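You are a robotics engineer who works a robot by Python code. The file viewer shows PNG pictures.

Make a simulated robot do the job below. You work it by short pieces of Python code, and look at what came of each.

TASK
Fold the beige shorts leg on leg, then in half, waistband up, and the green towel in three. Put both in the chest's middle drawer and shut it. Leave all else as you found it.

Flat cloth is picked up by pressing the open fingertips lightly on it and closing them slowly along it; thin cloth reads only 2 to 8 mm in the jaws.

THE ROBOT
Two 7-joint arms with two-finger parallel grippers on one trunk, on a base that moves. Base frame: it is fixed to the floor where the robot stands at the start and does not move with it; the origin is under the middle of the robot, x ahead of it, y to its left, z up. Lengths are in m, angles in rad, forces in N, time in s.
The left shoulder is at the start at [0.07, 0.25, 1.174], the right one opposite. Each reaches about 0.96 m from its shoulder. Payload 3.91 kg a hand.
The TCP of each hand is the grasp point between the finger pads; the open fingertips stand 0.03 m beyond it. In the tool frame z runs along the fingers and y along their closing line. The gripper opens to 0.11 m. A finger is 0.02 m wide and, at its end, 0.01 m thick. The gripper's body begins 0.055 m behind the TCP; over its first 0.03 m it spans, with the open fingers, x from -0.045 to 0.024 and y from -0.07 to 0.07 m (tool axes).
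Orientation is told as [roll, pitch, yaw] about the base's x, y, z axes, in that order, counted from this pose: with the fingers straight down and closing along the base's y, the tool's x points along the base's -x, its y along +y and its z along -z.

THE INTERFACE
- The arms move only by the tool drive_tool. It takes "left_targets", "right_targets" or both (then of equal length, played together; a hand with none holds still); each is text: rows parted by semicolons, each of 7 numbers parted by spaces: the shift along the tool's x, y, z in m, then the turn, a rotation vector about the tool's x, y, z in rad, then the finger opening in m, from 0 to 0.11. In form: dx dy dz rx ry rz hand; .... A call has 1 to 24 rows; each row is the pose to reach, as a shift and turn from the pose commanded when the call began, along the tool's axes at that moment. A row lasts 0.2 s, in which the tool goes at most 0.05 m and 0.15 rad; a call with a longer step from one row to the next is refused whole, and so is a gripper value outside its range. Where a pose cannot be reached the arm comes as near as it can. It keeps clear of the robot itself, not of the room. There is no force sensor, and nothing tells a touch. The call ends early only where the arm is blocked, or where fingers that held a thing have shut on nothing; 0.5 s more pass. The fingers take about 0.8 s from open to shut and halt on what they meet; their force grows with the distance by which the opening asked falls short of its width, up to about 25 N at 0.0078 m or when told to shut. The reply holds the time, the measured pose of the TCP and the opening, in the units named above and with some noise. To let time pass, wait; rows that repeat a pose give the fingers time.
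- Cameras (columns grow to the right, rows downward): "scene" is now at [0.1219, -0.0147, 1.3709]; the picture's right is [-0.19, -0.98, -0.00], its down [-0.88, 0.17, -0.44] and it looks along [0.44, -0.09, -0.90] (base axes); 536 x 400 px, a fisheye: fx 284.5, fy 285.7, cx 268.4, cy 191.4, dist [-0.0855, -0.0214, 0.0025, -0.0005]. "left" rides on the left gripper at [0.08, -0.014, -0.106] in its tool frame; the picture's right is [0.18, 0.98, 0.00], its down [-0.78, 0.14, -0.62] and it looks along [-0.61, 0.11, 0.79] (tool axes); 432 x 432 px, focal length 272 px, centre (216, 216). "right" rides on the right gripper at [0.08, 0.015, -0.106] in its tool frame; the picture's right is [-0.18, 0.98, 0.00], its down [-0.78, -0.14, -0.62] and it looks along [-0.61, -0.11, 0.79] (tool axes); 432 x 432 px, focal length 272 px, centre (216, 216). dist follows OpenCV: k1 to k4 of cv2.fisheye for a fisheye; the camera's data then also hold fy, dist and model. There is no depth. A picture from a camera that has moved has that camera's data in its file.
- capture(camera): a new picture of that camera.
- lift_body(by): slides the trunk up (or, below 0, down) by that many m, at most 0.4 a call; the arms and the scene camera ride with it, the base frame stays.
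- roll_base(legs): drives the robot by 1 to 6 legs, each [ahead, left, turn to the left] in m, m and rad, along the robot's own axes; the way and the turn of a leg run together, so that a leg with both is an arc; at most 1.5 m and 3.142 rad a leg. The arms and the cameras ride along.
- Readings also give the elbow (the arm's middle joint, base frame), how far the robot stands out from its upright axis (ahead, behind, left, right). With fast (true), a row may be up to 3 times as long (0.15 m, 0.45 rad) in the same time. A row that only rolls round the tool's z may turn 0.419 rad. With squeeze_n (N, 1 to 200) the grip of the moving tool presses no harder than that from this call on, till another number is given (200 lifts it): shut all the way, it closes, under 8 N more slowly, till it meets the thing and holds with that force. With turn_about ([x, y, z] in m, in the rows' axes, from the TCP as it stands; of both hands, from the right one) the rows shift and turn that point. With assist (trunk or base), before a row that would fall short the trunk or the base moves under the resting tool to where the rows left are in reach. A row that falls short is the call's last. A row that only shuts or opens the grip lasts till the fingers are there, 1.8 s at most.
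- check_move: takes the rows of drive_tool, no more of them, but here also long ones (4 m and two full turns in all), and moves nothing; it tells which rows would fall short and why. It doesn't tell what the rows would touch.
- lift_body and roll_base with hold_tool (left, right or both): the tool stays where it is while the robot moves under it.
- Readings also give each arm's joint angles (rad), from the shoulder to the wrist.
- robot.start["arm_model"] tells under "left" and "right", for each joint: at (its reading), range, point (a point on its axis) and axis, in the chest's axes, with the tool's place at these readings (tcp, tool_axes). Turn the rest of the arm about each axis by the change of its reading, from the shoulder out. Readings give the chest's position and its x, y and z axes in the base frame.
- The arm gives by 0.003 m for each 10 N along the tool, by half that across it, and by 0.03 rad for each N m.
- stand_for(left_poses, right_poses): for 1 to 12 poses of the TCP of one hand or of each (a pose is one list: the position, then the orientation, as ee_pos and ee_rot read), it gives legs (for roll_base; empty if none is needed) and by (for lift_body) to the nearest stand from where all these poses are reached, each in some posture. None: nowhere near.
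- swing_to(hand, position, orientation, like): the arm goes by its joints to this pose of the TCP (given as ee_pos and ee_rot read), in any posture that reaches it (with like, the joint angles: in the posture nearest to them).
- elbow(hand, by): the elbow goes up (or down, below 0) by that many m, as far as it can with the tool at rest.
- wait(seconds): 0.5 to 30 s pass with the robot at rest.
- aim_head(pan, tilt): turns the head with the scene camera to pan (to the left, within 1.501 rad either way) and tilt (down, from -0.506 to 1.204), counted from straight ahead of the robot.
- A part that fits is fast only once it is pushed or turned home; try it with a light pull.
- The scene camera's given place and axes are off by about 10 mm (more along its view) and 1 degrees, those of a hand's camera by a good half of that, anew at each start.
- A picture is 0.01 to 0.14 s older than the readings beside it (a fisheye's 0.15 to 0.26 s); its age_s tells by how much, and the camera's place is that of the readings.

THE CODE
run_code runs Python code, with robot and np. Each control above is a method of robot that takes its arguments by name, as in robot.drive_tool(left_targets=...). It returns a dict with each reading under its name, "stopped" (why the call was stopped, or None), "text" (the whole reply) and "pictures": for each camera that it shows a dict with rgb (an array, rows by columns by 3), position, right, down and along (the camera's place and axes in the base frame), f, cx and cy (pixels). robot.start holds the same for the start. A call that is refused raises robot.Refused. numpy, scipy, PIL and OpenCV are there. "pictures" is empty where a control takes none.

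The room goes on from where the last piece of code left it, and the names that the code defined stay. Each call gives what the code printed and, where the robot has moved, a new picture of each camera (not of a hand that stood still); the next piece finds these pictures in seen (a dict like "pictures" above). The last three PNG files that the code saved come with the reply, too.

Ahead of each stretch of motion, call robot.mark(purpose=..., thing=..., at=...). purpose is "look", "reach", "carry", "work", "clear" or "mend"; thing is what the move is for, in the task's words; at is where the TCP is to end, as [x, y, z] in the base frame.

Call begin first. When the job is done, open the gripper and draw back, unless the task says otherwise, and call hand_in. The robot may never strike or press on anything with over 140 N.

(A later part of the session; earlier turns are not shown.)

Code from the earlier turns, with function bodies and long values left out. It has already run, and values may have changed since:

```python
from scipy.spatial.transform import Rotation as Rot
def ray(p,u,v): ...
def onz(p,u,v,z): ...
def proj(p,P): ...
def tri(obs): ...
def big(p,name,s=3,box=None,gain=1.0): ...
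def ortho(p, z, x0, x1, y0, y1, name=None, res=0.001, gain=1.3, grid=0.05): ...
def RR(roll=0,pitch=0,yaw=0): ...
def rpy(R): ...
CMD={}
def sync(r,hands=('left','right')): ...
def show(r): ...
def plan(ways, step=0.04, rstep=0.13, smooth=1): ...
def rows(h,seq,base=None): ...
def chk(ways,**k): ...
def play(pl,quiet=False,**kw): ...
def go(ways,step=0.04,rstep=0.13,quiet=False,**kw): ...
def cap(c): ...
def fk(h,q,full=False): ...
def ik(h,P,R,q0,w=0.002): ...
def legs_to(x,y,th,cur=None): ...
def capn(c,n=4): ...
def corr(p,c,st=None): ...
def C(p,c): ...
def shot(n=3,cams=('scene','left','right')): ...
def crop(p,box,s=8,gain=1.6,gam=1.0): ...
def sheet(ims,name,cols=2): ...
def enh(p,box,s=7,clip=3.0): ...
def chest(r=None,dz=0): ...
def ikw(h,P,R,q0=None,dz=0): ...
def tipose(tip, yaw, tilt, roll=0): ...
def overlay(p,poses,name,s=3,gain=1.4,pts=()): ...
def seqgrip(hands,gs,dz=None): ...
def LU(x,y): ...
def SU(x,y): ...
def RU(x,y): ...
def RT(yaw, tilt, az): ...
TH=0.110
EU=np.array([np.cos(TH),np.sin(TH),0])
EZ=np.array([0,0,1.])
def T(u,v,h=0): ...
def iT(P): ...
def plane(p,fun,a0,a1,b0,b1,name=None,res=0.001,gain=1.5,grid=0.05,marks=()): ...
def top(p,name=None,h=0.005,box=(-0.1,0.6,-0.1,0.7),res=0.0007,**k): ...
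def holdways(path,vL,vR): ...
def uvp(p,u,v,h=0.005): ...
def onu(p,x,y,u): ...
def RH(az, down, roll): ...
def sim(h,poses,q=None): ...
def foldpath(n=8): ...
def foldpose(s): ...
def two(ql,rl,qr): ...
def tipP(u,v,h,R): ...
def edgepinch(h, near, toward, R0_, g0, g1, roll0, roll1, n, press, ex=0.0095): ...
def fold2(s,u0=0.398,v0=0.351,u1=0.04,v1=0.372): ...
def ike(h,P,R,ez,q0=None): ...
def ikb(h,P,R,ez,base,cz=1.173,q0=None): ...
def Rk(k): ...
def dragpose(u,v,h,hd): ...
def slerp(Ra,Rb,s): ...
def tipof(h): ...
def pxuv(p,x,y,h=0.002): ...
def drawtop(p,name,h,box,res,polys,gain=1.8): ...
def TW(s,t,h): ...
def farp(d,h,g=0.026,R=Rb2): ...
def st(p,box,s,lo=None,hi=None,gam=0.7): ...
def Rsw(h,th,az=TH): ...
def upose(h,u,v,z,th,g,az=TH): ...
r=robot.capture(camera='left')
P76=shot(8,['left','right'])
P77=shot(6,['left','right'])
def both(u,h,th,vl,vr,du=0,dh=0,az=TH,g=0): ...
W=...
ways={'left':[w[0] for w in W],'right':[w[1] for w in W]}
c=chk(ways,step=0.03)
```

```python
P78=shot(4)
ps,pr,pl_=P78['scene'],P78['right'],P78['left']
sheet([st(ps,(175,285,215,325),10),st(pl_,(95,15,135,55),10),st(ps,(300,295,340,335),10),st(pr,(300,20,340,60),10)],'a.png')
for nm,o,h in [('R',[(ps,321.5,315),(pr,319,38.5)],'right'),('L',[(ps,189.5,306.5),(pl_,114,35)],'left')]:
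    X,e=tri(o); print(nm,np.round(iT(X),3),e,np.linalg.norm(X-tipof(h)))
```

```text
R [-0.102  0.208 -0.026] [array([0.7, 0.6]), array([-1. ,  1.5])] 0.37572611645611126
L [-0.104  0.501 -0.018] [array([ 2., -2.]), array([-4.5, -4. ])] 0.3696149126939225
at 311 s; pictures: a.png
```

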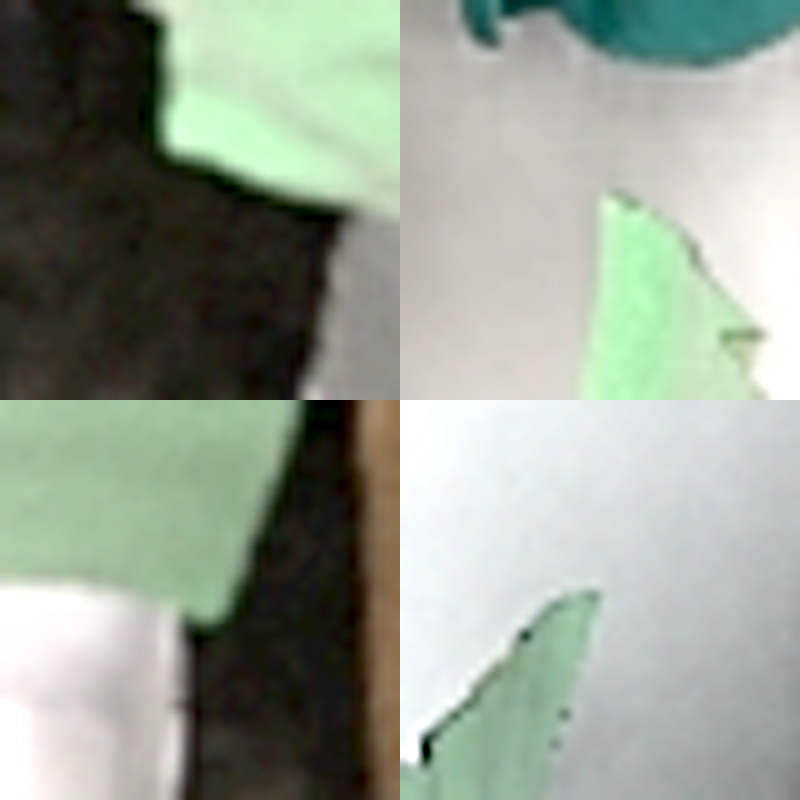

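```python
W=[both(u,h,th,0.468,0.212) for u,h,th in [(-0.09,0.27,0.4),(-0.07,0.18,0.4),(-0.03,0.125,0.42),(0.06,0.10,0.45),(0.16,0.12,0.45),(0.238,0.15,0.45)]]
ways={'left':[w[0] for w in W],'right':[w[1] for w in W]}
stp=[0.035,0.035,0.03,0.027,0.027,0.02]
c=chk(ways,step=stp)
if 'short' not in c['text']:
    robot.mark(purpose='carry',thing='green towel',at=[float(x) for x in W[-1][1][0]])
    go(ways,step=stp)
    P79=shot(4)
    drawtop(P79['scene'],'a.png',0.002,(-0.08,0.34,0.10,0.58),0.0005,[],gain=1.8)
```

```text
19 rows: every row is in reach
t 315.7 stopped None base [-0.2947, 0.4187, 0.098] chest z 1.1666
  left [0.4323, 0.6763, 1.0261] [0.452, -0.002, -1.459] gap 0.0104 err mm [0.3 0.3 1.1] q [1.63, 0.6, -1.574, 1.48, 1.253, -1.323, -0.637]
  right [0.4612, 0.4207, 1.0253] [-0.454, 0.0, 1.679] gap 0.0087 err mm [ 1.1 -0.8  0.3] q [1.67, 0.36, -1.641, 1.368, 1.276, -1.314, -0.522]
at 318 s; pictures: scene, right, left, a.png
```

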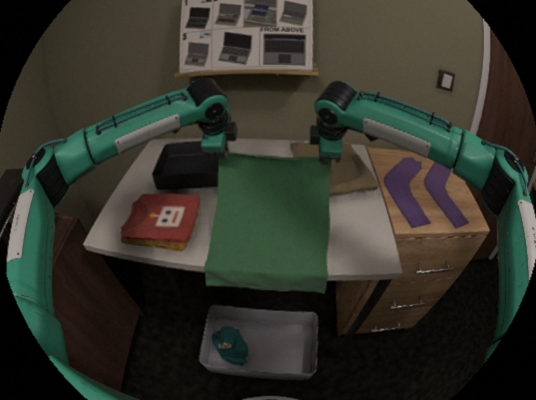

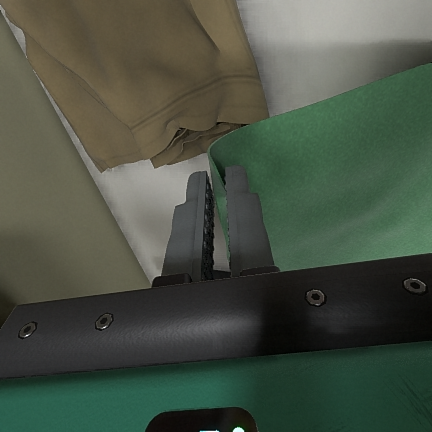

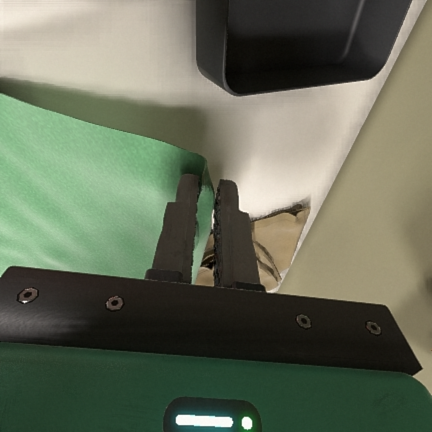

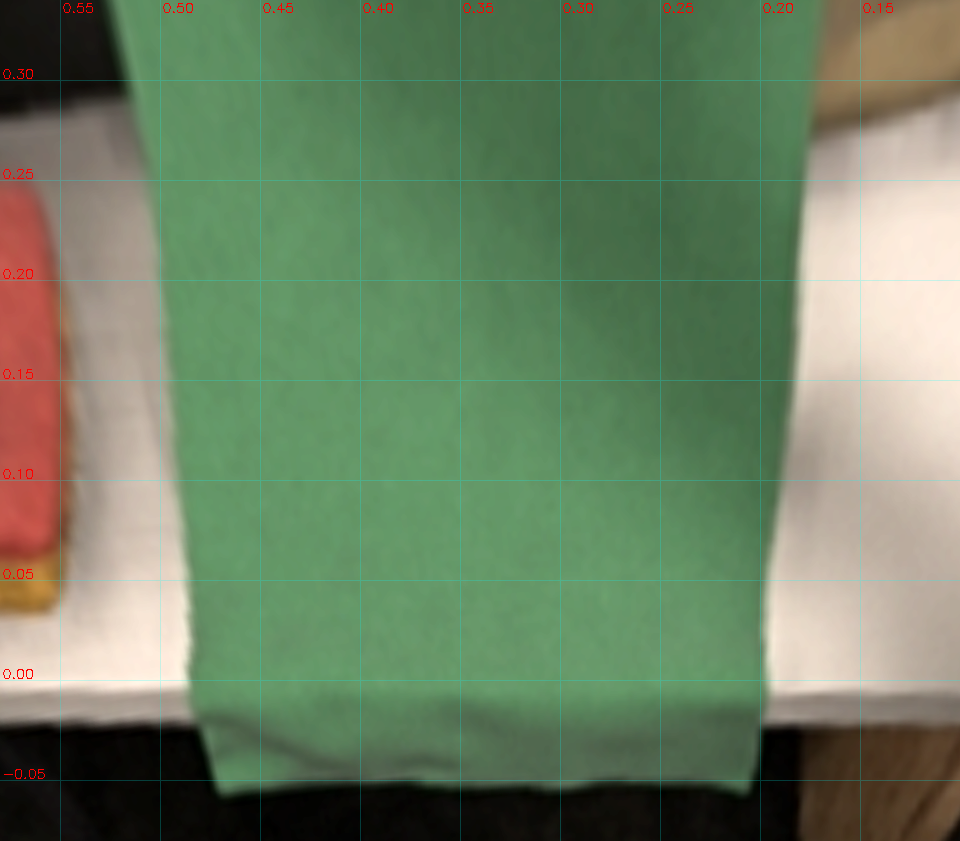

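```python
w=both(0.273,0.15,0.45,0.468,0.212)
go({'left':[w[0]],'right':[w[1]]},step=0.018)
P80=shot(4,['scene'])
drawtop(P80['scene'],'a.png',0.002,(-0.08,0.34,0.10,0.58),0.0005,[],gain=1.8)
```

```text
t 318.4 stopped None base [-0.2947, 0.4187, 0.098] chest z 1.169
  left [0.4664, 0.6805, 1.0262] [0.452, 0.0, -1.459] gap 0.0104 err mm [-0.4  0.7  1.2] q [1.623, 0.539, -1.574, 1.335, 1.271, -1.293, -0.717]
  right [0.4957, 0.4252, 1.0255] [-0.454, 0.0, 1.679] gap 0.0084 err mm [ 0.8 -0.2  0.5] q [1.667, 0.3, -1.655, 1.215, 1.306, -1.274, -0.613]
at 319 s; pictures: scene, right, left, a.png
```

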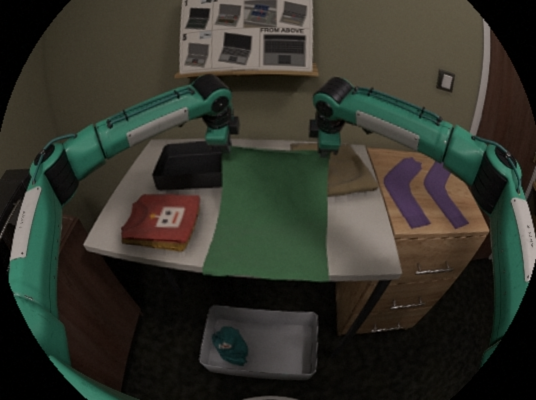

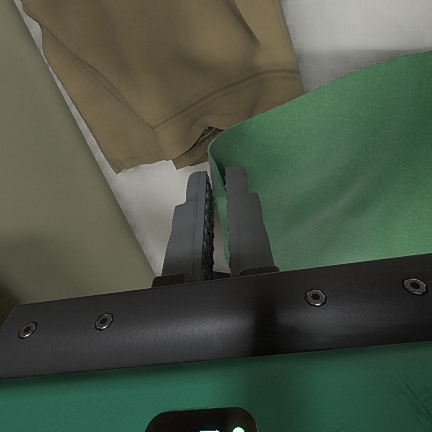

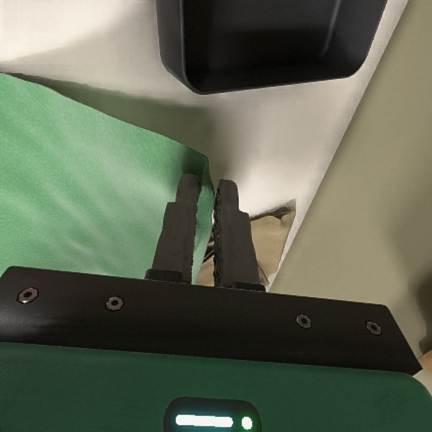

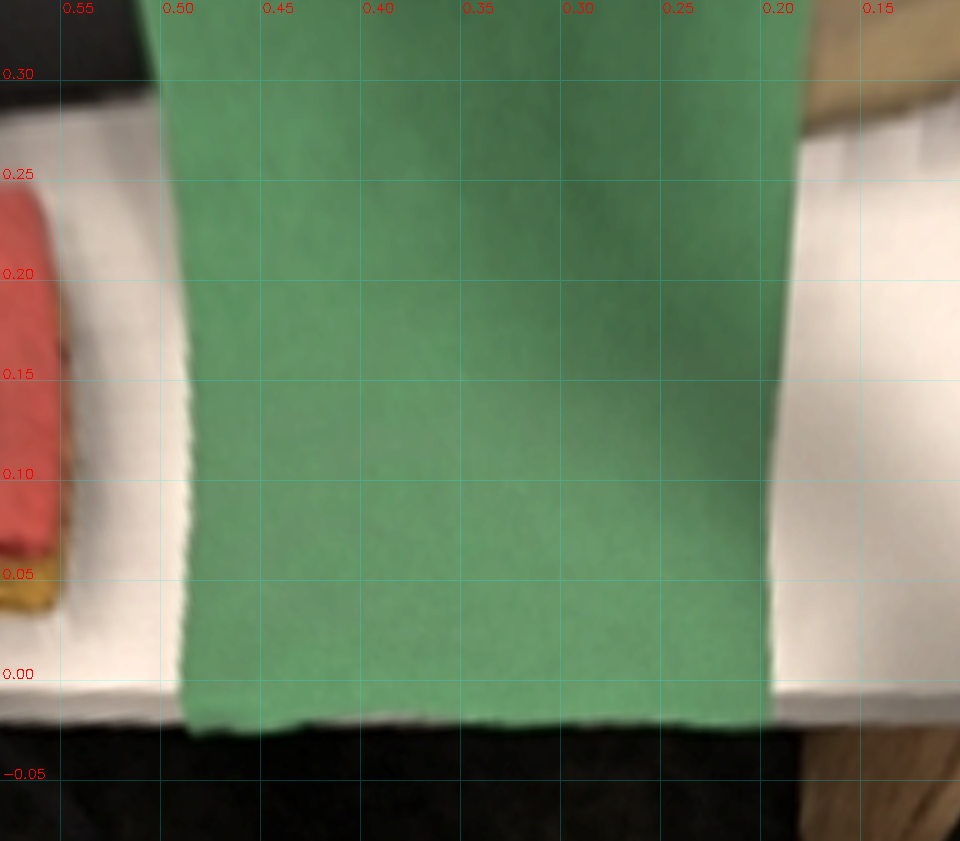

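```python
W=[both(u,h,th,0.469,0.213) for u,h,th in [(0.266,0.118,0.48),(0.238,0.102,0.53),(0.197,0.078,0.6),(0.157,0.047,0.66),(0.127,0.018,0.7)]]
ways={'left':[w[0] for w in W],'right':[w[1] for w in W]}
stp=[0.022,0.02,0.02,0.018,0.014]
c=chk(ways,step=stp)
if 'short' not in c['text']:
    robot.mark(purpose='work',thing='green towel',at=[float(x) for x in W[-1][1][0]])
    go(ways,step=stp)
    P81=shot(4)
    drawtop(P81['scene'],'a.png',0.004,(-0.08,0.34,0.10,0.58),0.0005,[],gain=1.8)
    sheet([st(P81['left'],(60,60,380,300),3),st(P81['right'],(60,60,380,300),3)],'b.png')
```

```text
12 rows: every row is in reach
t 321.9 stopped None base [-0.2947, 0.4187, 0.098] chest z 1.1667
  left [0.3154, 0.6647, 0.8896] [0.703, -0.002, -1.463] gap 0.0104 err mm [0.1 0.6 0.7] q [1.4, 0.787, -1.717, 1.972, 0.635, -1.197, -0.133]
  right [0.3448, 0.4091, 0.8894] [-0.702, -0.002, 1.682] gap 0.0084 err mm [ 1.4 -0.5  0.5] q [1.503, 0.487, -1.836, 1.862, 0.686, -1.251, 0.044]
at 322 s; pictures: scene, right, left, a.png, b.png
```

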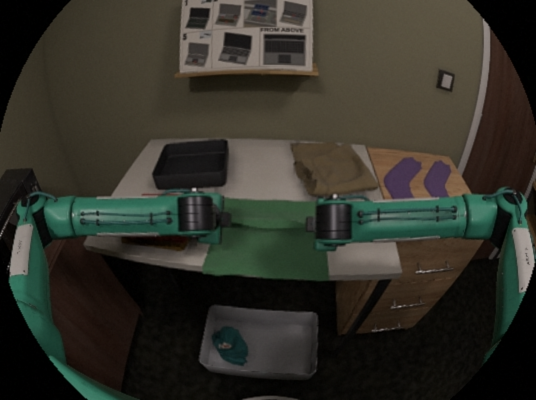

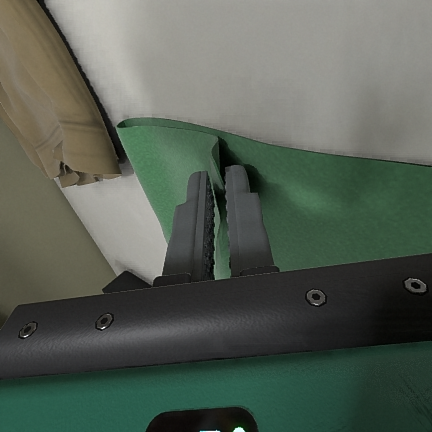

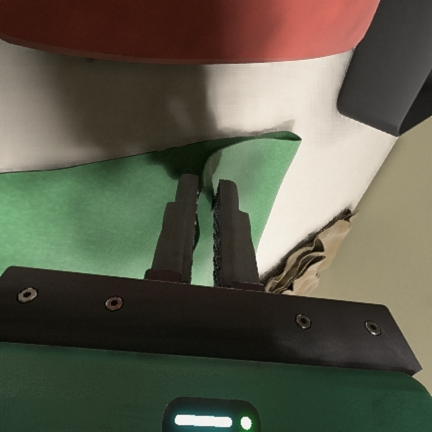

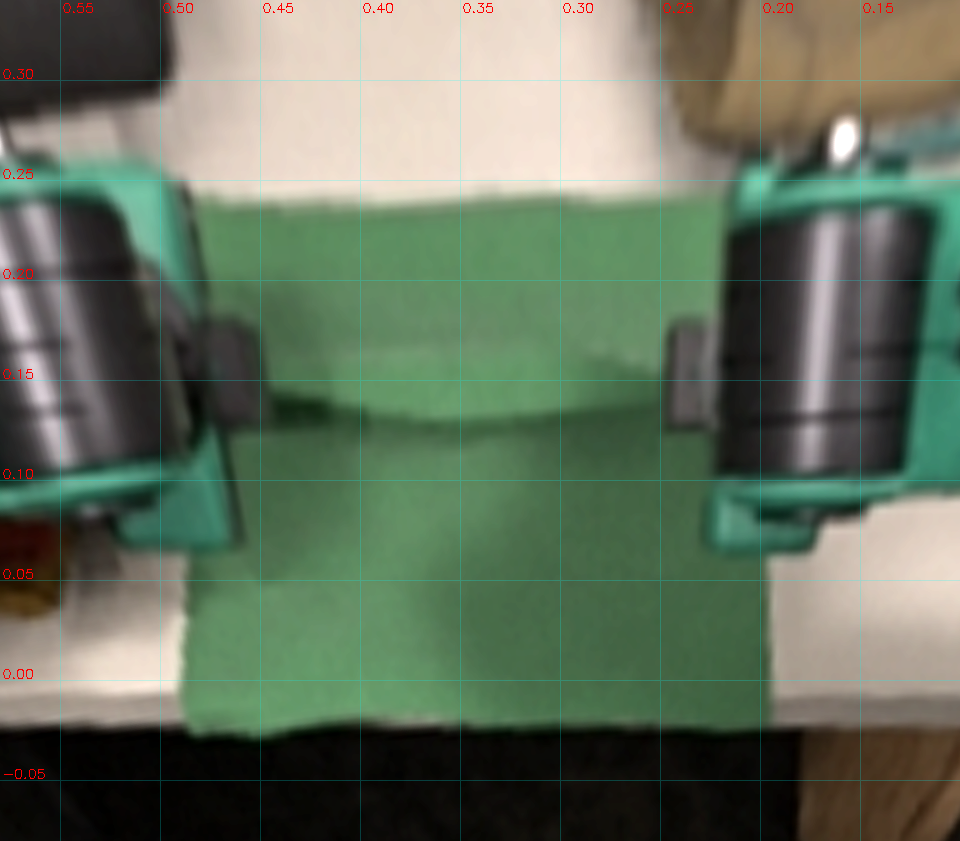

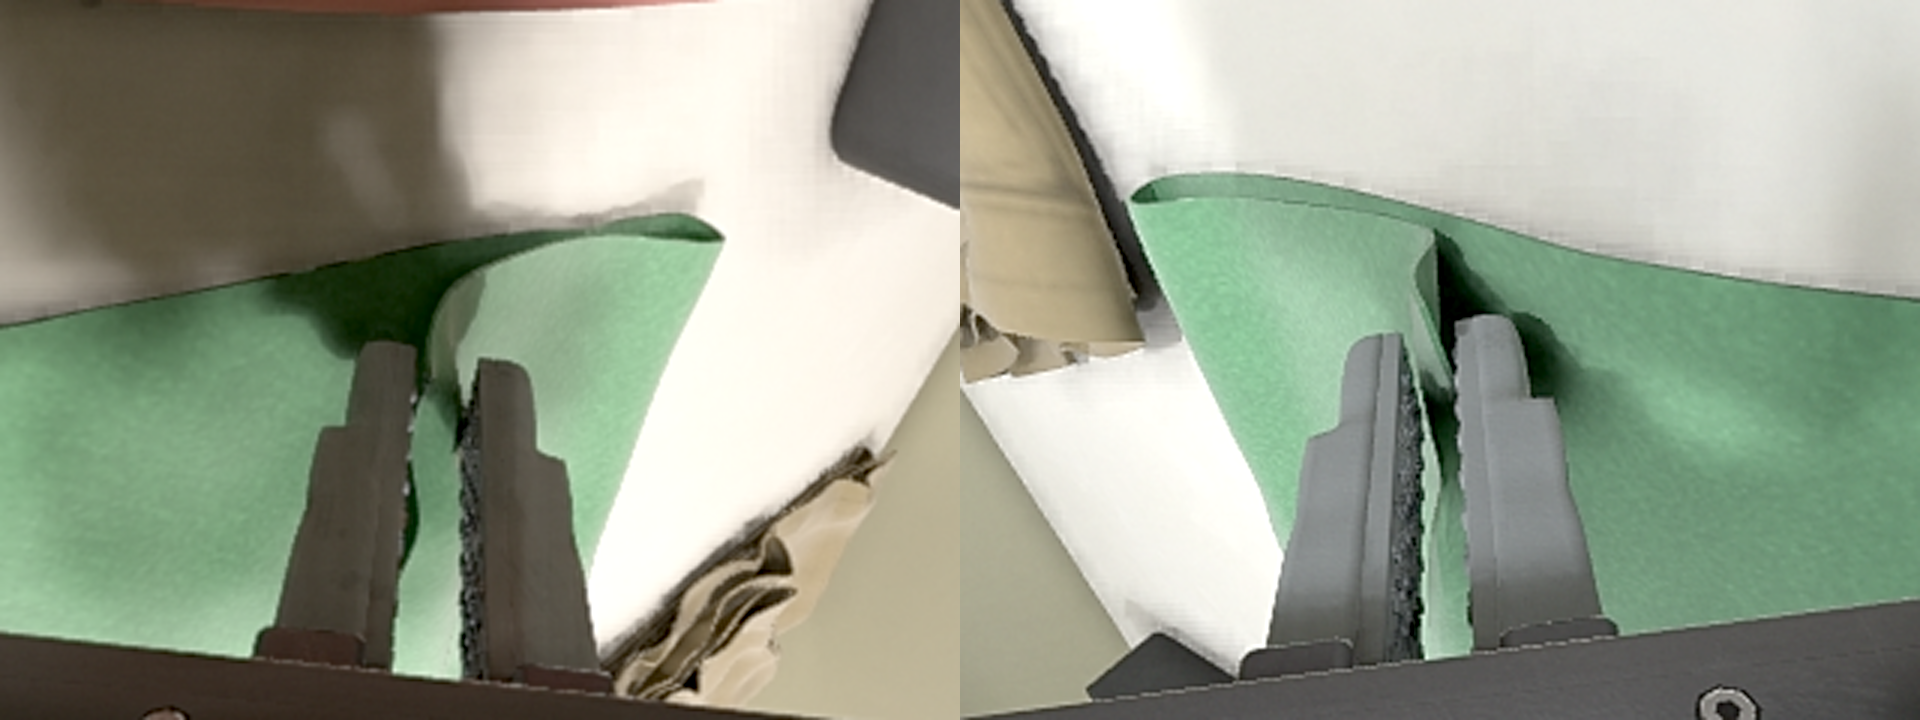

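```python
def Rsk(h,th,sk):
    # hand tilted forward by th, fingers skewed inward by sk within the cloth's plane
    R=Rsw(h,th); y=R[:,1]*np.sign(R[:,1]@(EU*np.cos(th)+EZ*np.sin(th)))
    return Rot.from_rotvec(y*(sk if h=='right' else -sk)).as_matrix()@R
def both2(u,h,th,sk,vl,vr,g=0,dul=0,dhl=0):
    Rl,Rr=Rsk('left',th,sk),Rsk('right',th,sk)
    return (tipP(u+dul,vl,h+dhl,Rl),Rl,g),(tipP(u,vr,h,Rr),Rr,g)
print(np.round(iT(T(0,0,0)+Rsk('right',1.4,0.3)[:,2]),2),np.round(iT(T(0,0,0)+Rsk('left',1.4,0.3)[:,2]),2))
W=[both2(0.100,0.042,0.7,0,0.469,0.213,0.024),both2(0.035,0.07,0.85,0.1,0.47,0.212,0.035),both2(-0.025,0.05,1.15,0.22,0.472,0.21,0.045),both2(-0.052,0.0,1.4,0.3,0.476,0.206,0.045)]
ways={'left':[w[0] for w in W],'right':[w[1] for w in W]}
for h in ways: sim(h,[w[:2] for w in ways[h]])
c=chk(ways,step=0.03)
```

```text
[ 0.94  0.3  -0.16] [ 0.94 -0.3  -0.16]
left [ 1.43  0.81 -1.71  2.06  0.66 -1.26 -0.11] 0.0 elbow [-0.16  0.81  0.27] wrist [-0.04  0.47  0.21]
left [ 1.38  0.95 -1.71  2.33  0.43 -1.27 -0.  ] 0.0 elbow [-0.2   0.85  0.27] wrist [-0.13  0.49  0.21]
left [ 1.14  1.06 -1.82  2.47 -0.27 -1.22  0.17] 0.0 elbow [-0.26  0.88  0.22] wrist [-0.22  0.52  0.14]
left [ 0.94  1.06 -1.96  2.33 -0.9  -1.2   0.39] 0.0 elbow [-0.28  0.88  0.19] wrist [-0.26  0.54  0.04]
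right [ 1.53  0.51 -1.82  1.96  0.71 -1.32  0.07] 0.0 elbow [-0.1  -0.14  0.3 ] wrist [-0.04  0.21  0.21]
right [ 1.51  0.59 -1.84  2.23  0.48 -1.4   0.21] 0.0 elbow [-0.12 -0.17  0.29] wrist [-0.13  0.19  0.21]
right [ 1.35  0.63 -2.02  2.39 -0.15 -1.51  0.34] 0.0 elbow [-0.14 -0.19  0.24] wrist [-0.22  0.16  0.14]
right [ 1.2   0.61 -2.22  2.27 -0.68 -1.56  0.43] 0.0 elbow [-0.15 -0.18  0.19] wrist [-0.26  0.14  0.04]
9 rows: every row is in reach
at 322 s; pictures: scene
```

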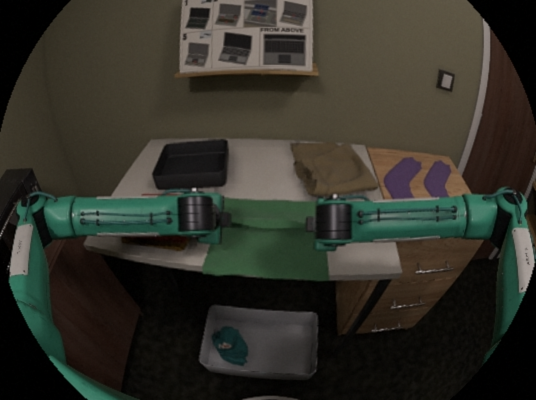

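```python
robot.mark(purpose='clear',thing='green towel',at=[float(x) for x in W[1][1][0]])
play({h:[(CMD[h][0]+EZ*0.004,CMD[h][1],0.023),(CMD[h][0]+EZ*0.005,CMD[h][1],0.024)] for h in ('left','right')},quiet=True)
robot.mark(purpose='reach',thing='green towel',at=[float(x) for x in tipP(-0.008,0.21,-0.004,W[-1][1][1])])
go(ways,step=[0.016,0.03,0.03,0.025])
P82=shot(4)
drawtop(P82['scene'],'a.png',0.004,(-0.08,0.34,0.10,0.58),0.0005,[],gain=1.8)
sheet([st(P82['left'],(60,60,380,300),3),st(P82['right'],(60,60,380,300),3)],'b.png')
```

```text
t 325.3 stopped None base [-0.2947, 0.4186, 0.098] chest z 1.1665
  left [0.1267, 0.66, 0.8525] [1.408, -0.047, -1.759] gap 0.0438 err mm [-0.1  0.8 -0.4] q [0.925, 1.073, -1.941, 2.33, -0.911, -1.187, 0.393]
  right [0.1593, 0.3729, 0.8523] [-1.412, -0.047, 1.974] gap 0.0432 err mm [ 0.9 -0.3 -0.6] q [1.178, 0.62, -2.203, 2.274, -0.693, -1.557, 0.41]
at 325 s; pictures: scene, right, left, a.png, b.png
```

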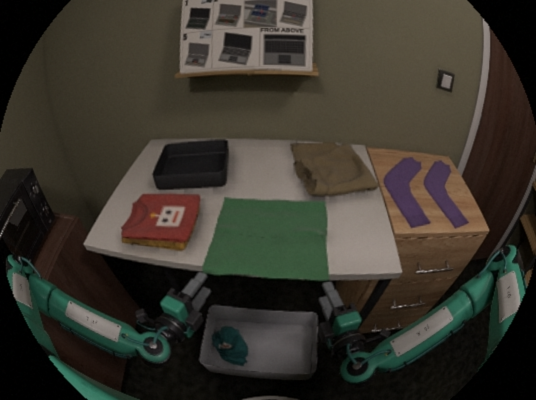

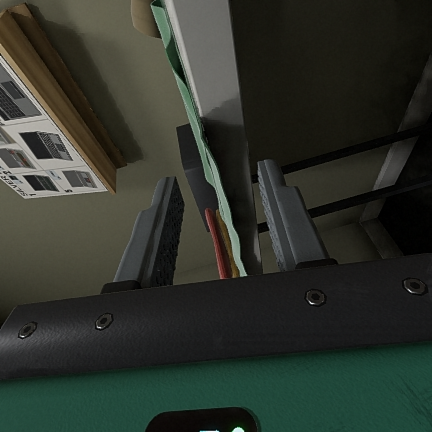

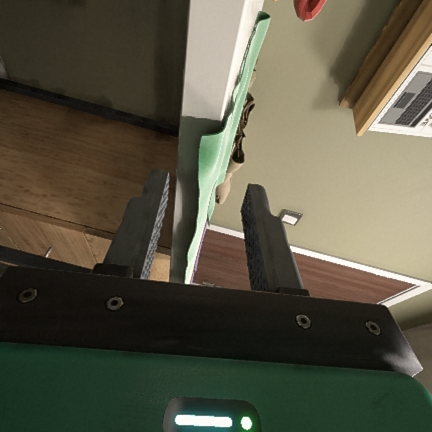

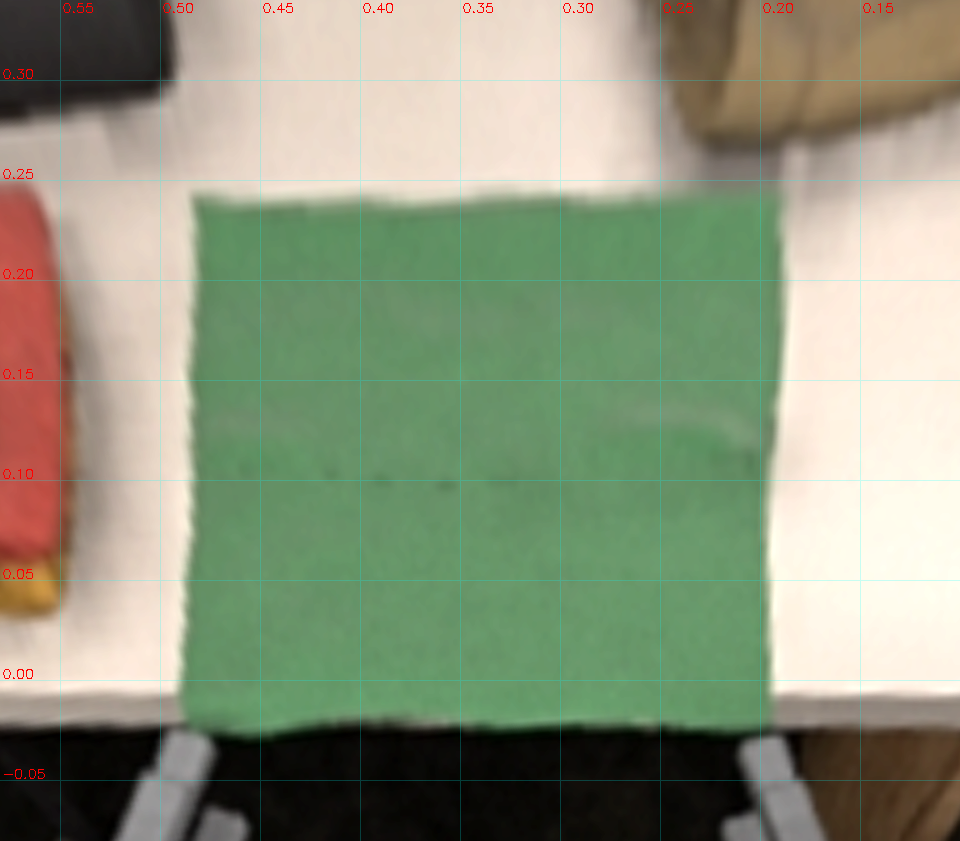

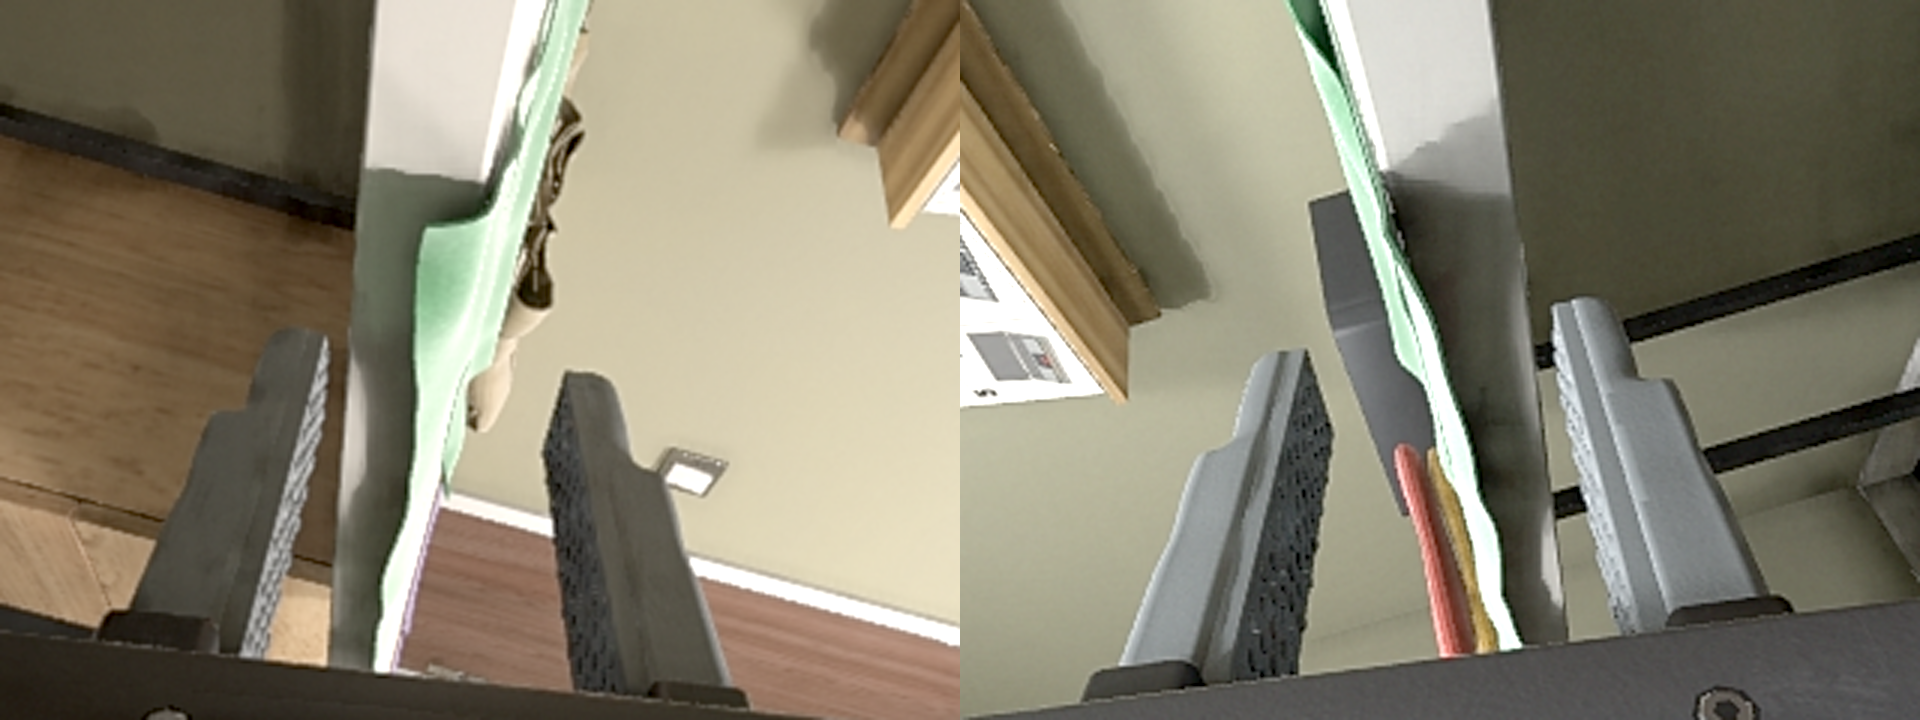

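```python
X,e=tri([(P82['left'],201.3,135.5),(P82['scene'],*proj(P82['scene'],T(-0.025,0.487,0.004)))]); print('left corner',np.round(iT(X),3),e)
seq=[both2(-0.032,-0.003,1.42,0.3,0.473,0.208,0.045),both2(-0.015,-0.004,1.45,0.3,0.470,0.212,0.045),both2(-0.0105,-0.003,1.45,0.3,0.469,0.213,0.04),both2(-0.0105,0.001,1.45,0.3,0.469,0.213,0.028),both2(-0.010,0.005,1.45,0.3,0.469,0.213,0.016),both2(-0.009,0.007,1.45,0.3,0.469,0.213,0.0),both2(-0.009,0.007,1.45,0.3,0.469,0.213,0.0)]
play({'left':[s[0] for s in seq],'right':[s[1] for s in seq]})
P83=shot(4)
sheet([st(P83['left'],(150,100,290,250),6,gam=0.6),st(P83['right'],(150,100,290,250),6,gam=0.6)],'a.png')
drawtop(P83['scene'],'b.png',0.004,(-0.08,0.34,0.10,0.58),0.0005,[],gain=1.8)
```

```text
left corner [-0.018  0.49  -0.011] [array([ 3.8, -3.4]), array([0.7, 1.1])]
t 326.8 stopped None base [-0.2947, 0.4187, 0.098] chest z 1.1665
  left [0.1702, 0.6575, 0.8588] [1.457, -0.038, -1.755] gap 0.002 err mm [0.1 0.5 0.3] q [0.956, 1.025, -1.883, 2.251, -0.88, -1.152, 0.407]
  right [0.2011, 0.3848, 0.8589] [-1.454, -0.037, 1.976] gap 0.002 err mm [ 0.9 -0.1  0.4] q [1.223, 0.606, -2.164, 2.192, -0.663, -1.487, 0.436]
at 327 s; pictures: scene, right, left, a.png, b.png
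```

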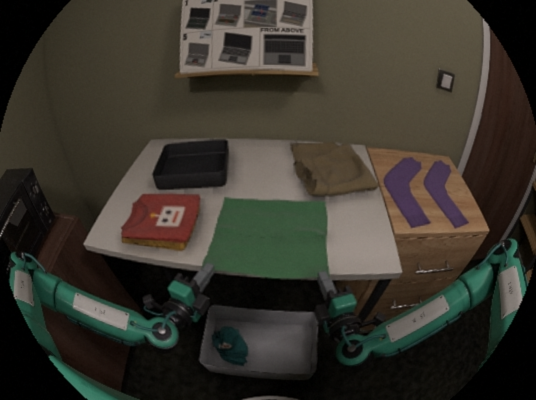

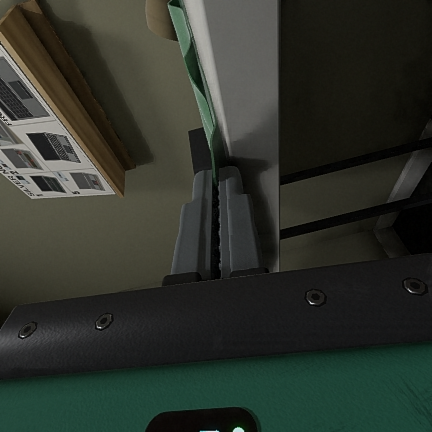

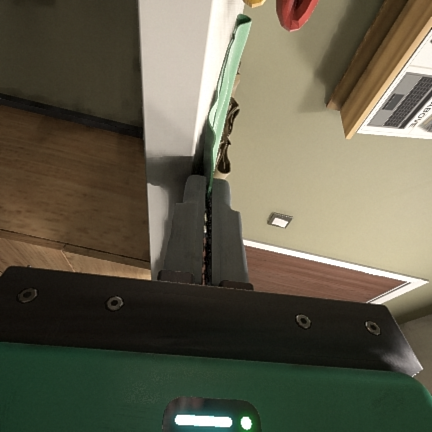

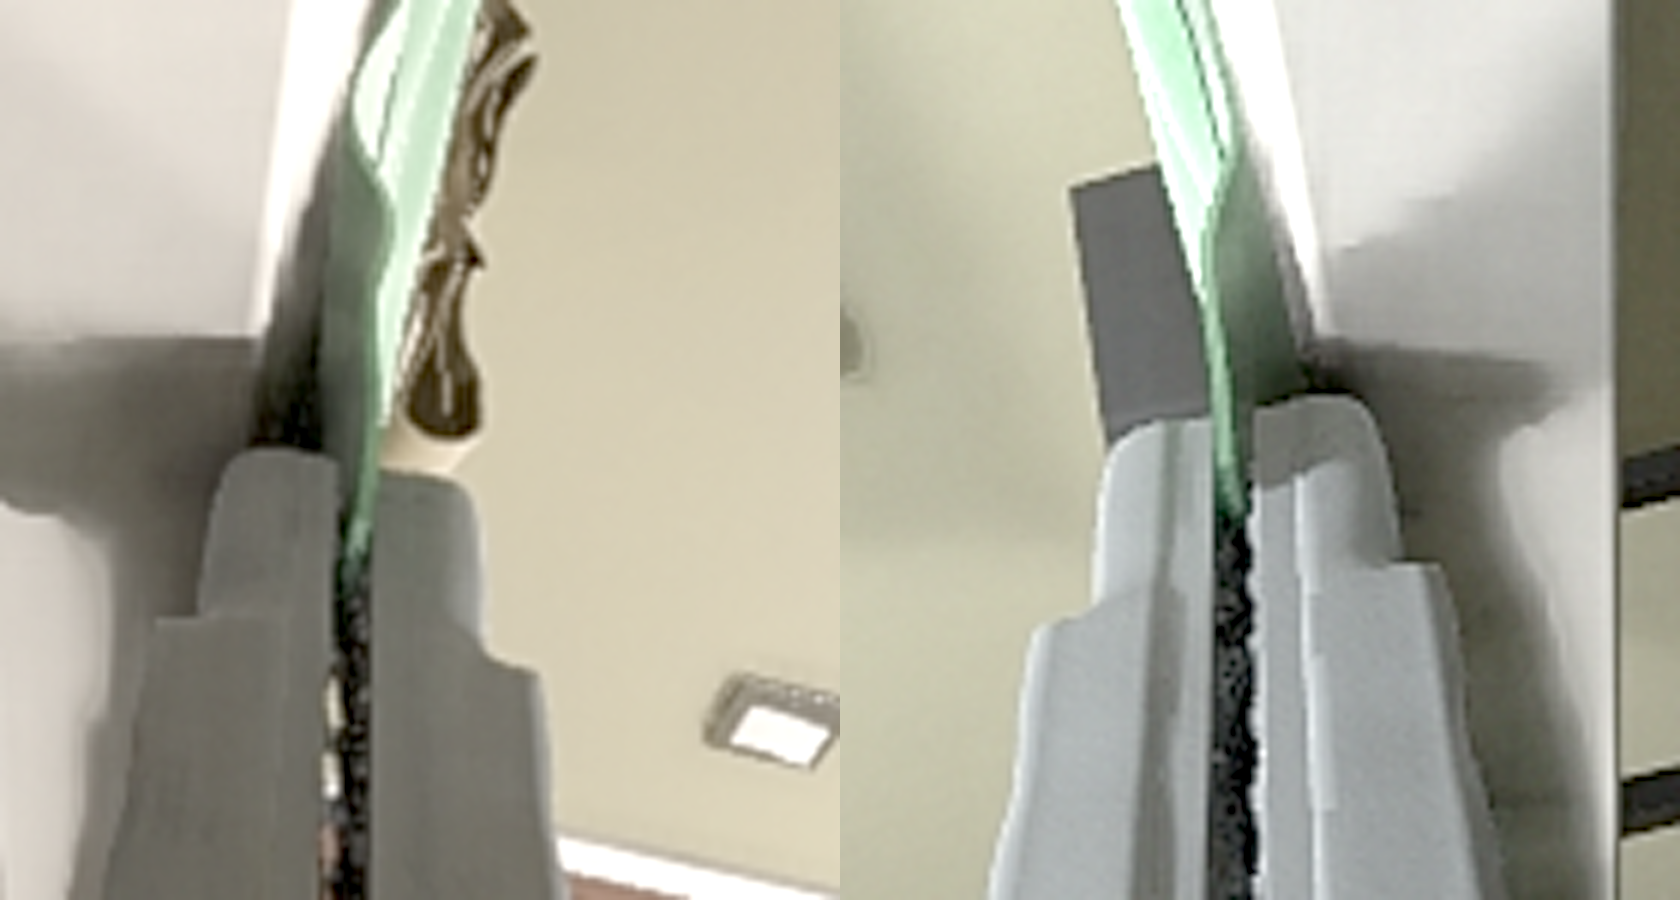

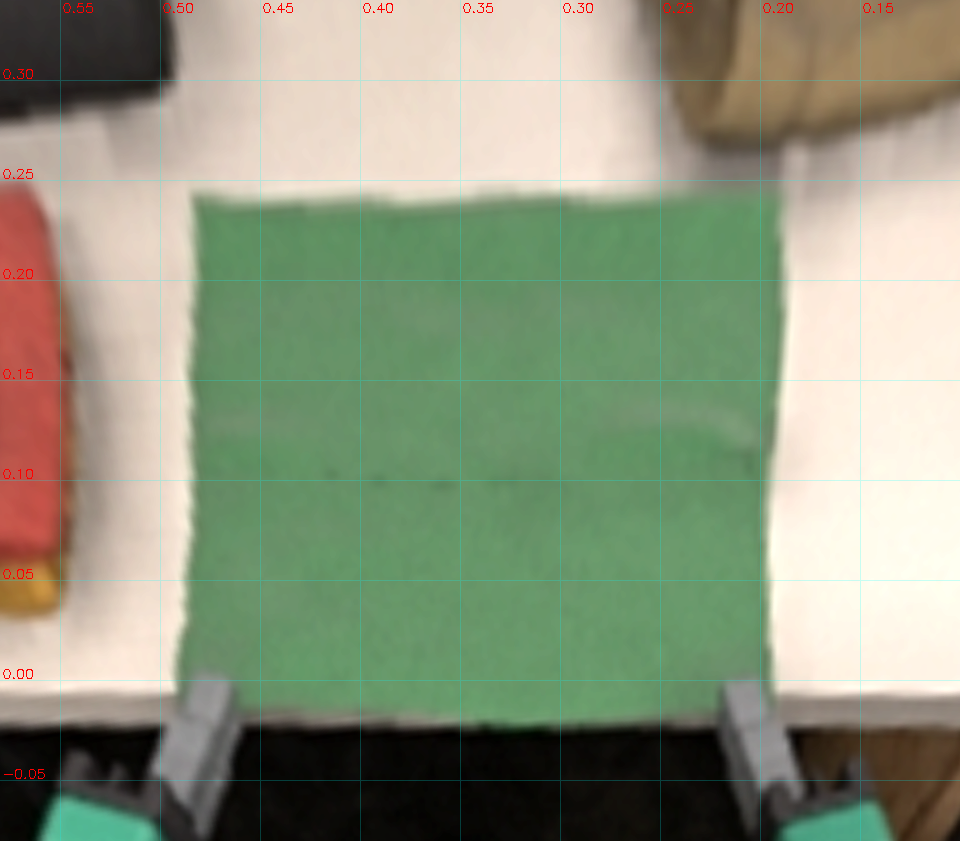

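```python
pth=[(0.0,0.036,1.3,0.3),(0.025,0.068,1.0,0.3),(0.06,0.09,0.7,0.29),(0.10,0.095,0.4,0.27),(0.14,0.081,0.12,0.25),(0.176,0.052,-0.1,0.23),(0.199,0.020,-0.28,0.22)]
W=[both2(u,h,th,sk,0.468-0.003*i/6,0.213-0.003*i/6) for i,(u,h,th,sk) in enumerate(pth)]
ways={'left':[w[0] for w in W],'right':[w[1] for w in W]}
for h in ways: sim(h,[w[:2] for w in ways[h]][2::2])
c=chk(ways,step=0.02,rstep=0.12)
if 'short' not in c['text']:
    robot.mark(purpose='work',thing='green towel',at=[float(x) for x in W[-1][1][0]])
    go(ways,step=0.02,rstep=0.12)
    P84=shot(4)
    drawtop(P84['scene'],'a.png',0.006,(-0.02,0.34,0.10,0.58),0.0005,[],gain=1.8)
    sheet([st(P84['left'],(20,40,340,290),3),st(P84['right'],(100,40,420,290),3)],'b.png')
```

```text
left [ 1.48  1.02 -1.67  2.21  0.81 -0.97 -0.24] 0.0 elbow [-0.22  0.87  0.3 ] wrist [-0.08  0.53  0.25]
left [ 1.47  0.73 -1.49  1.59  1.57 -1.32 -0.73] 0.0 elbow [-0.14  0.79  0.29] wrist [0.11 0.52 0.29]
left [ 1.41  0.38 -1.48  0.85  1.76 -1.64 -1.06] 0.0 elbow [-0.08  0.67  0.26] wrist [0.26 0.51 0.23]
right [ 1.62  0.7  -1.83  2.14  0.75 -1.03  0.04] 0.0 elbow [-0.14 -0.21  0.33] wrist [-0.08  0.15  0.25]
right [ 1.51  0.51 -1.55  1.52  1.56 -1.28 -0.6 ] 0.0 elbow [-0.1  -0.14  0.3 ] wrist [0.11 0.16 0.29]
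right [ 1.42  0.17 -1.5   0.72  1.77 -1.61 -1.  ] 0.0 elbow [-0.07 -0.01  0.26] wrist [0.26 0.16 0.23]
17 rows: every row is in reach
t 331.3 stopped None base [-0.2947, 0.4186, 0.098] chest z 1.1653
  left [0.4152, 0.6788, 0.8958] [-0.285, -0.211, -1.394] gap 0.002 err mm [ 1.3  1.3 -0.3] q [1.538, 0.393, -1.787, 0.883, 2.018, -1.511, -1.082]
  right [0.4455, 0.411, 0.8966] [0.283, -0.211, 1.618] gap 0.002 err mm [ 2.2 -0.1  0.5] q [1.541, 0.173, -1.82, 0.761, 2.07, -1.489, -1.023]
at 331 s; pictures: scene, right, left, a.png, b.png
```

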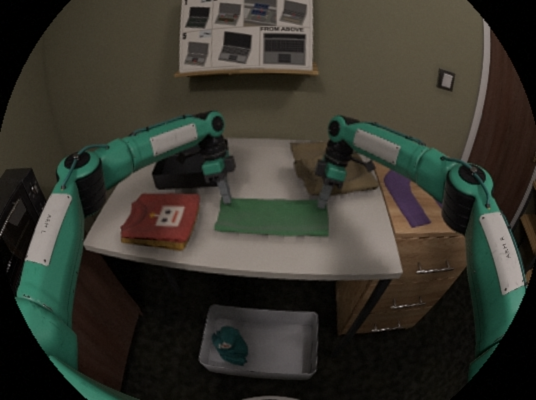

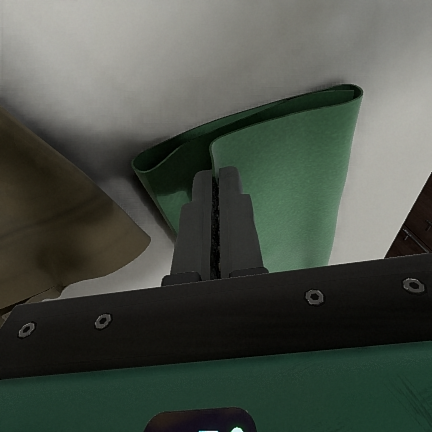

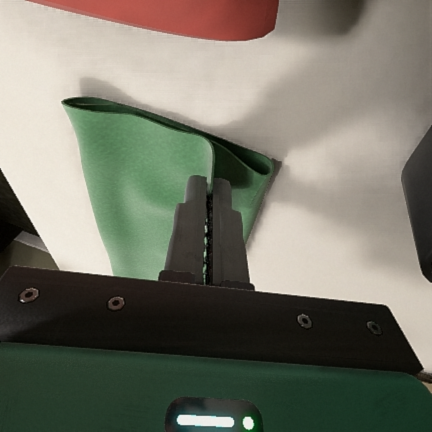

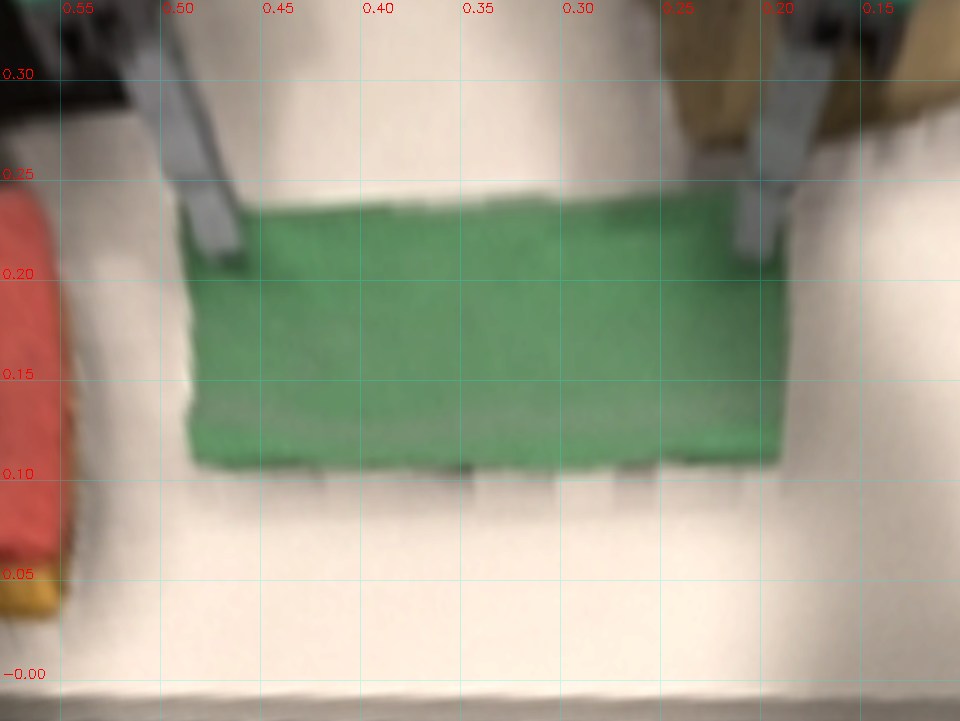

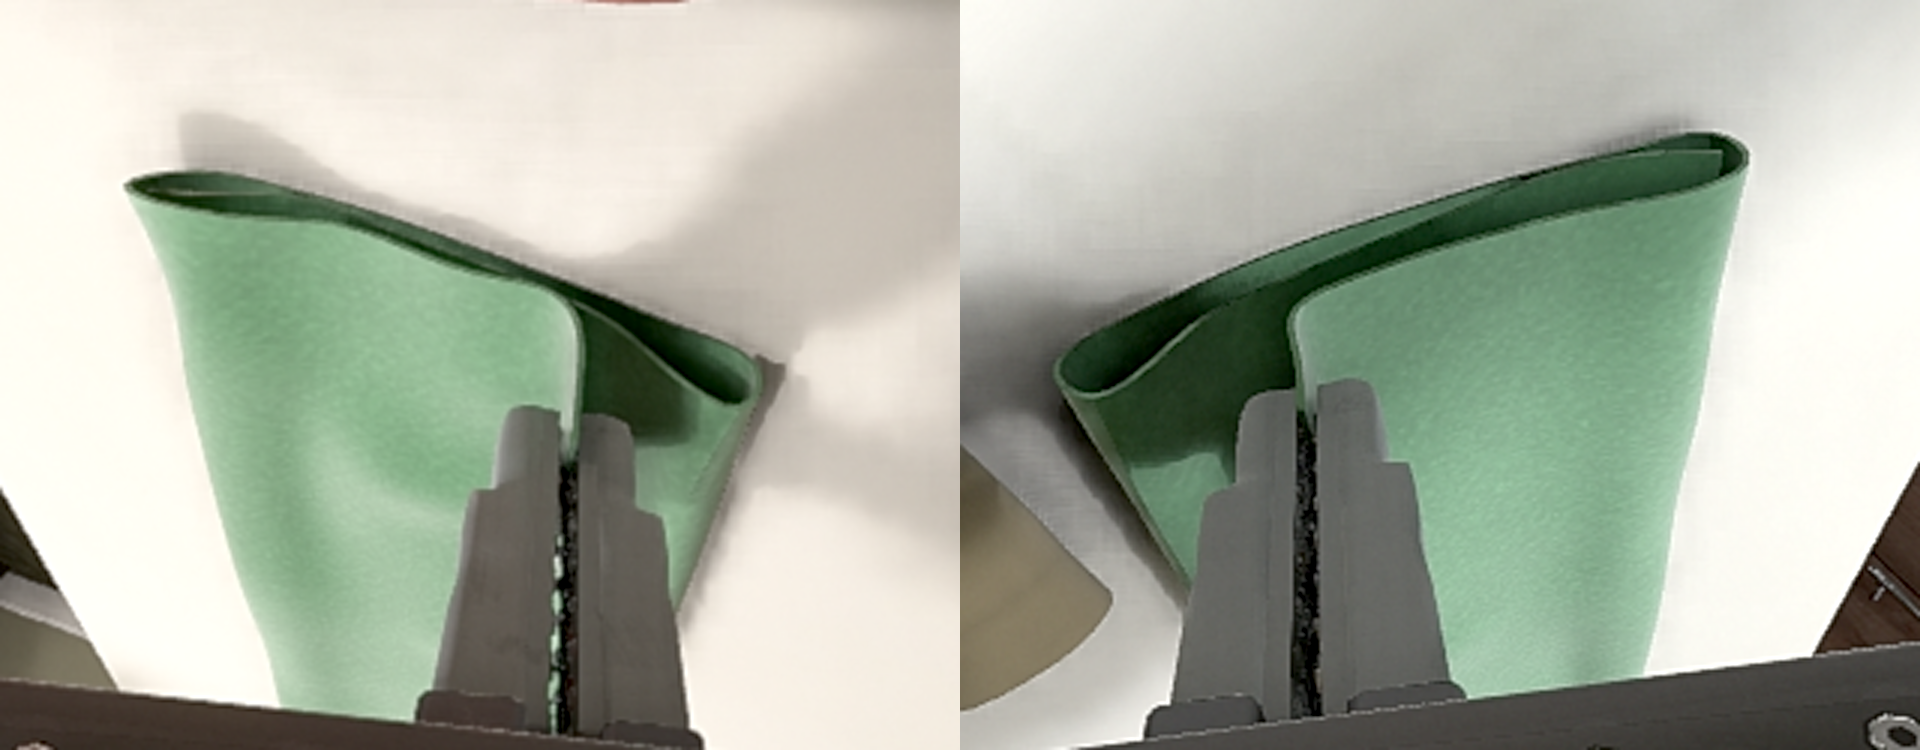

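```python
robot.mark(purpose='clear',thing='green towel',at=[float(x) for x in tipP(0.2,0.2,0.08,CMD['right'][1])])
seq=[both2(0.204,0.021,-0.28,0.22,0.465,0.21,0.016),both2(0.214,0.021,-0.24,0.22,0.465,0.21,0.018),both2(0.226,0.023,-0.18,0.22,0.465,0.21,0.018),both2(0.234,0.036,-0.1,0.2,0.467,0.208,0.018)]
play({'left':[s[0] for s in seq],'right':[s[1] for s in seq]},quiet=True)
RLk=Rsw('left',0.45)
WL=[both2(0.21,0.09,0.05,0.15,0.475,0.2,0.025)[0],(tipP(0.10,0.50,0.2,Rsw('left',0.3)),Rsw('left',0.3),0.04),(tipP(0.0,0.52,0.27,RLk),RLk,0.05)]
WR=[both2(0.21,0.09,0.05,0.15,0.475,0.19,0.025)[1],(tipP(0.08,0.02,0.12,Rsw('right',0.4)),Rsw('right',0.4),0.04),(tipP(-0.05,-0.17,0.02,Rsw('right',0.75)),Rsw('right',0.75),0.05)]
sim('right',[w[:2] for w in WR])
c=chk({'left':WL,'right':WR},step=0.045)
if 'short' not in c['text']:
    robot.mark(purpose='reach',thing="chest's middle drawer",at=[0.3755,-0.02,0.449])
    go({'left':WL,'right':WR},step=[0.03,0.045,0.045])
    P85=shot(4)
    drawtop(P85['scene'],'a.png',0.006,(0.0,0.62,-0.05,0.58),0.0006,[],gain=1.8)
```

```text
right [ 1.72  0.34 -1.89  1.15  1.89 -1.25 -0.84] 0.0 elbow [-0.08 -0.08  0.37] wrist [0.2  0.16 0.31]
right [ 1.87  0.94 -1.93  1.99  1.33 -1.19 -0.47] 0.0 elbow [-0.22 -0.27  0.39] wrist [-0.01  0.02  0.32]
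right [ 1.71  1.7  -2.15  2.28  0.61 -0.71 -0.56] 0.0 elbow [-0.49 -0.36  0.3 ] wrist [-0.2  -0.17  0.18]
13 rows: every row is in reach
t 335.6 stopped None base [-0.2948, 0.4187, 0.098] chest z 1.1664
  left [0.1902, 0.7007, 1.1459] [0.454, -0.002, -1.461] gap 0.0499 err mm [ 0.5 -0.8  0.9] q [2.173, 0.979, -1.806, 2.196, 1.569, -1.435, -0.351]
  right [0.2083, 0.0079, 0.8897] [-0.749, -0.001, 1.684] gap 0.0499 err mm [-0.1 -1.5 -0.3] q [1.689, 1.695, -2.129, 2.276, 0.613, -0.71, -0.565]
at 336 s; pictures: scene, right, left, a.png
```

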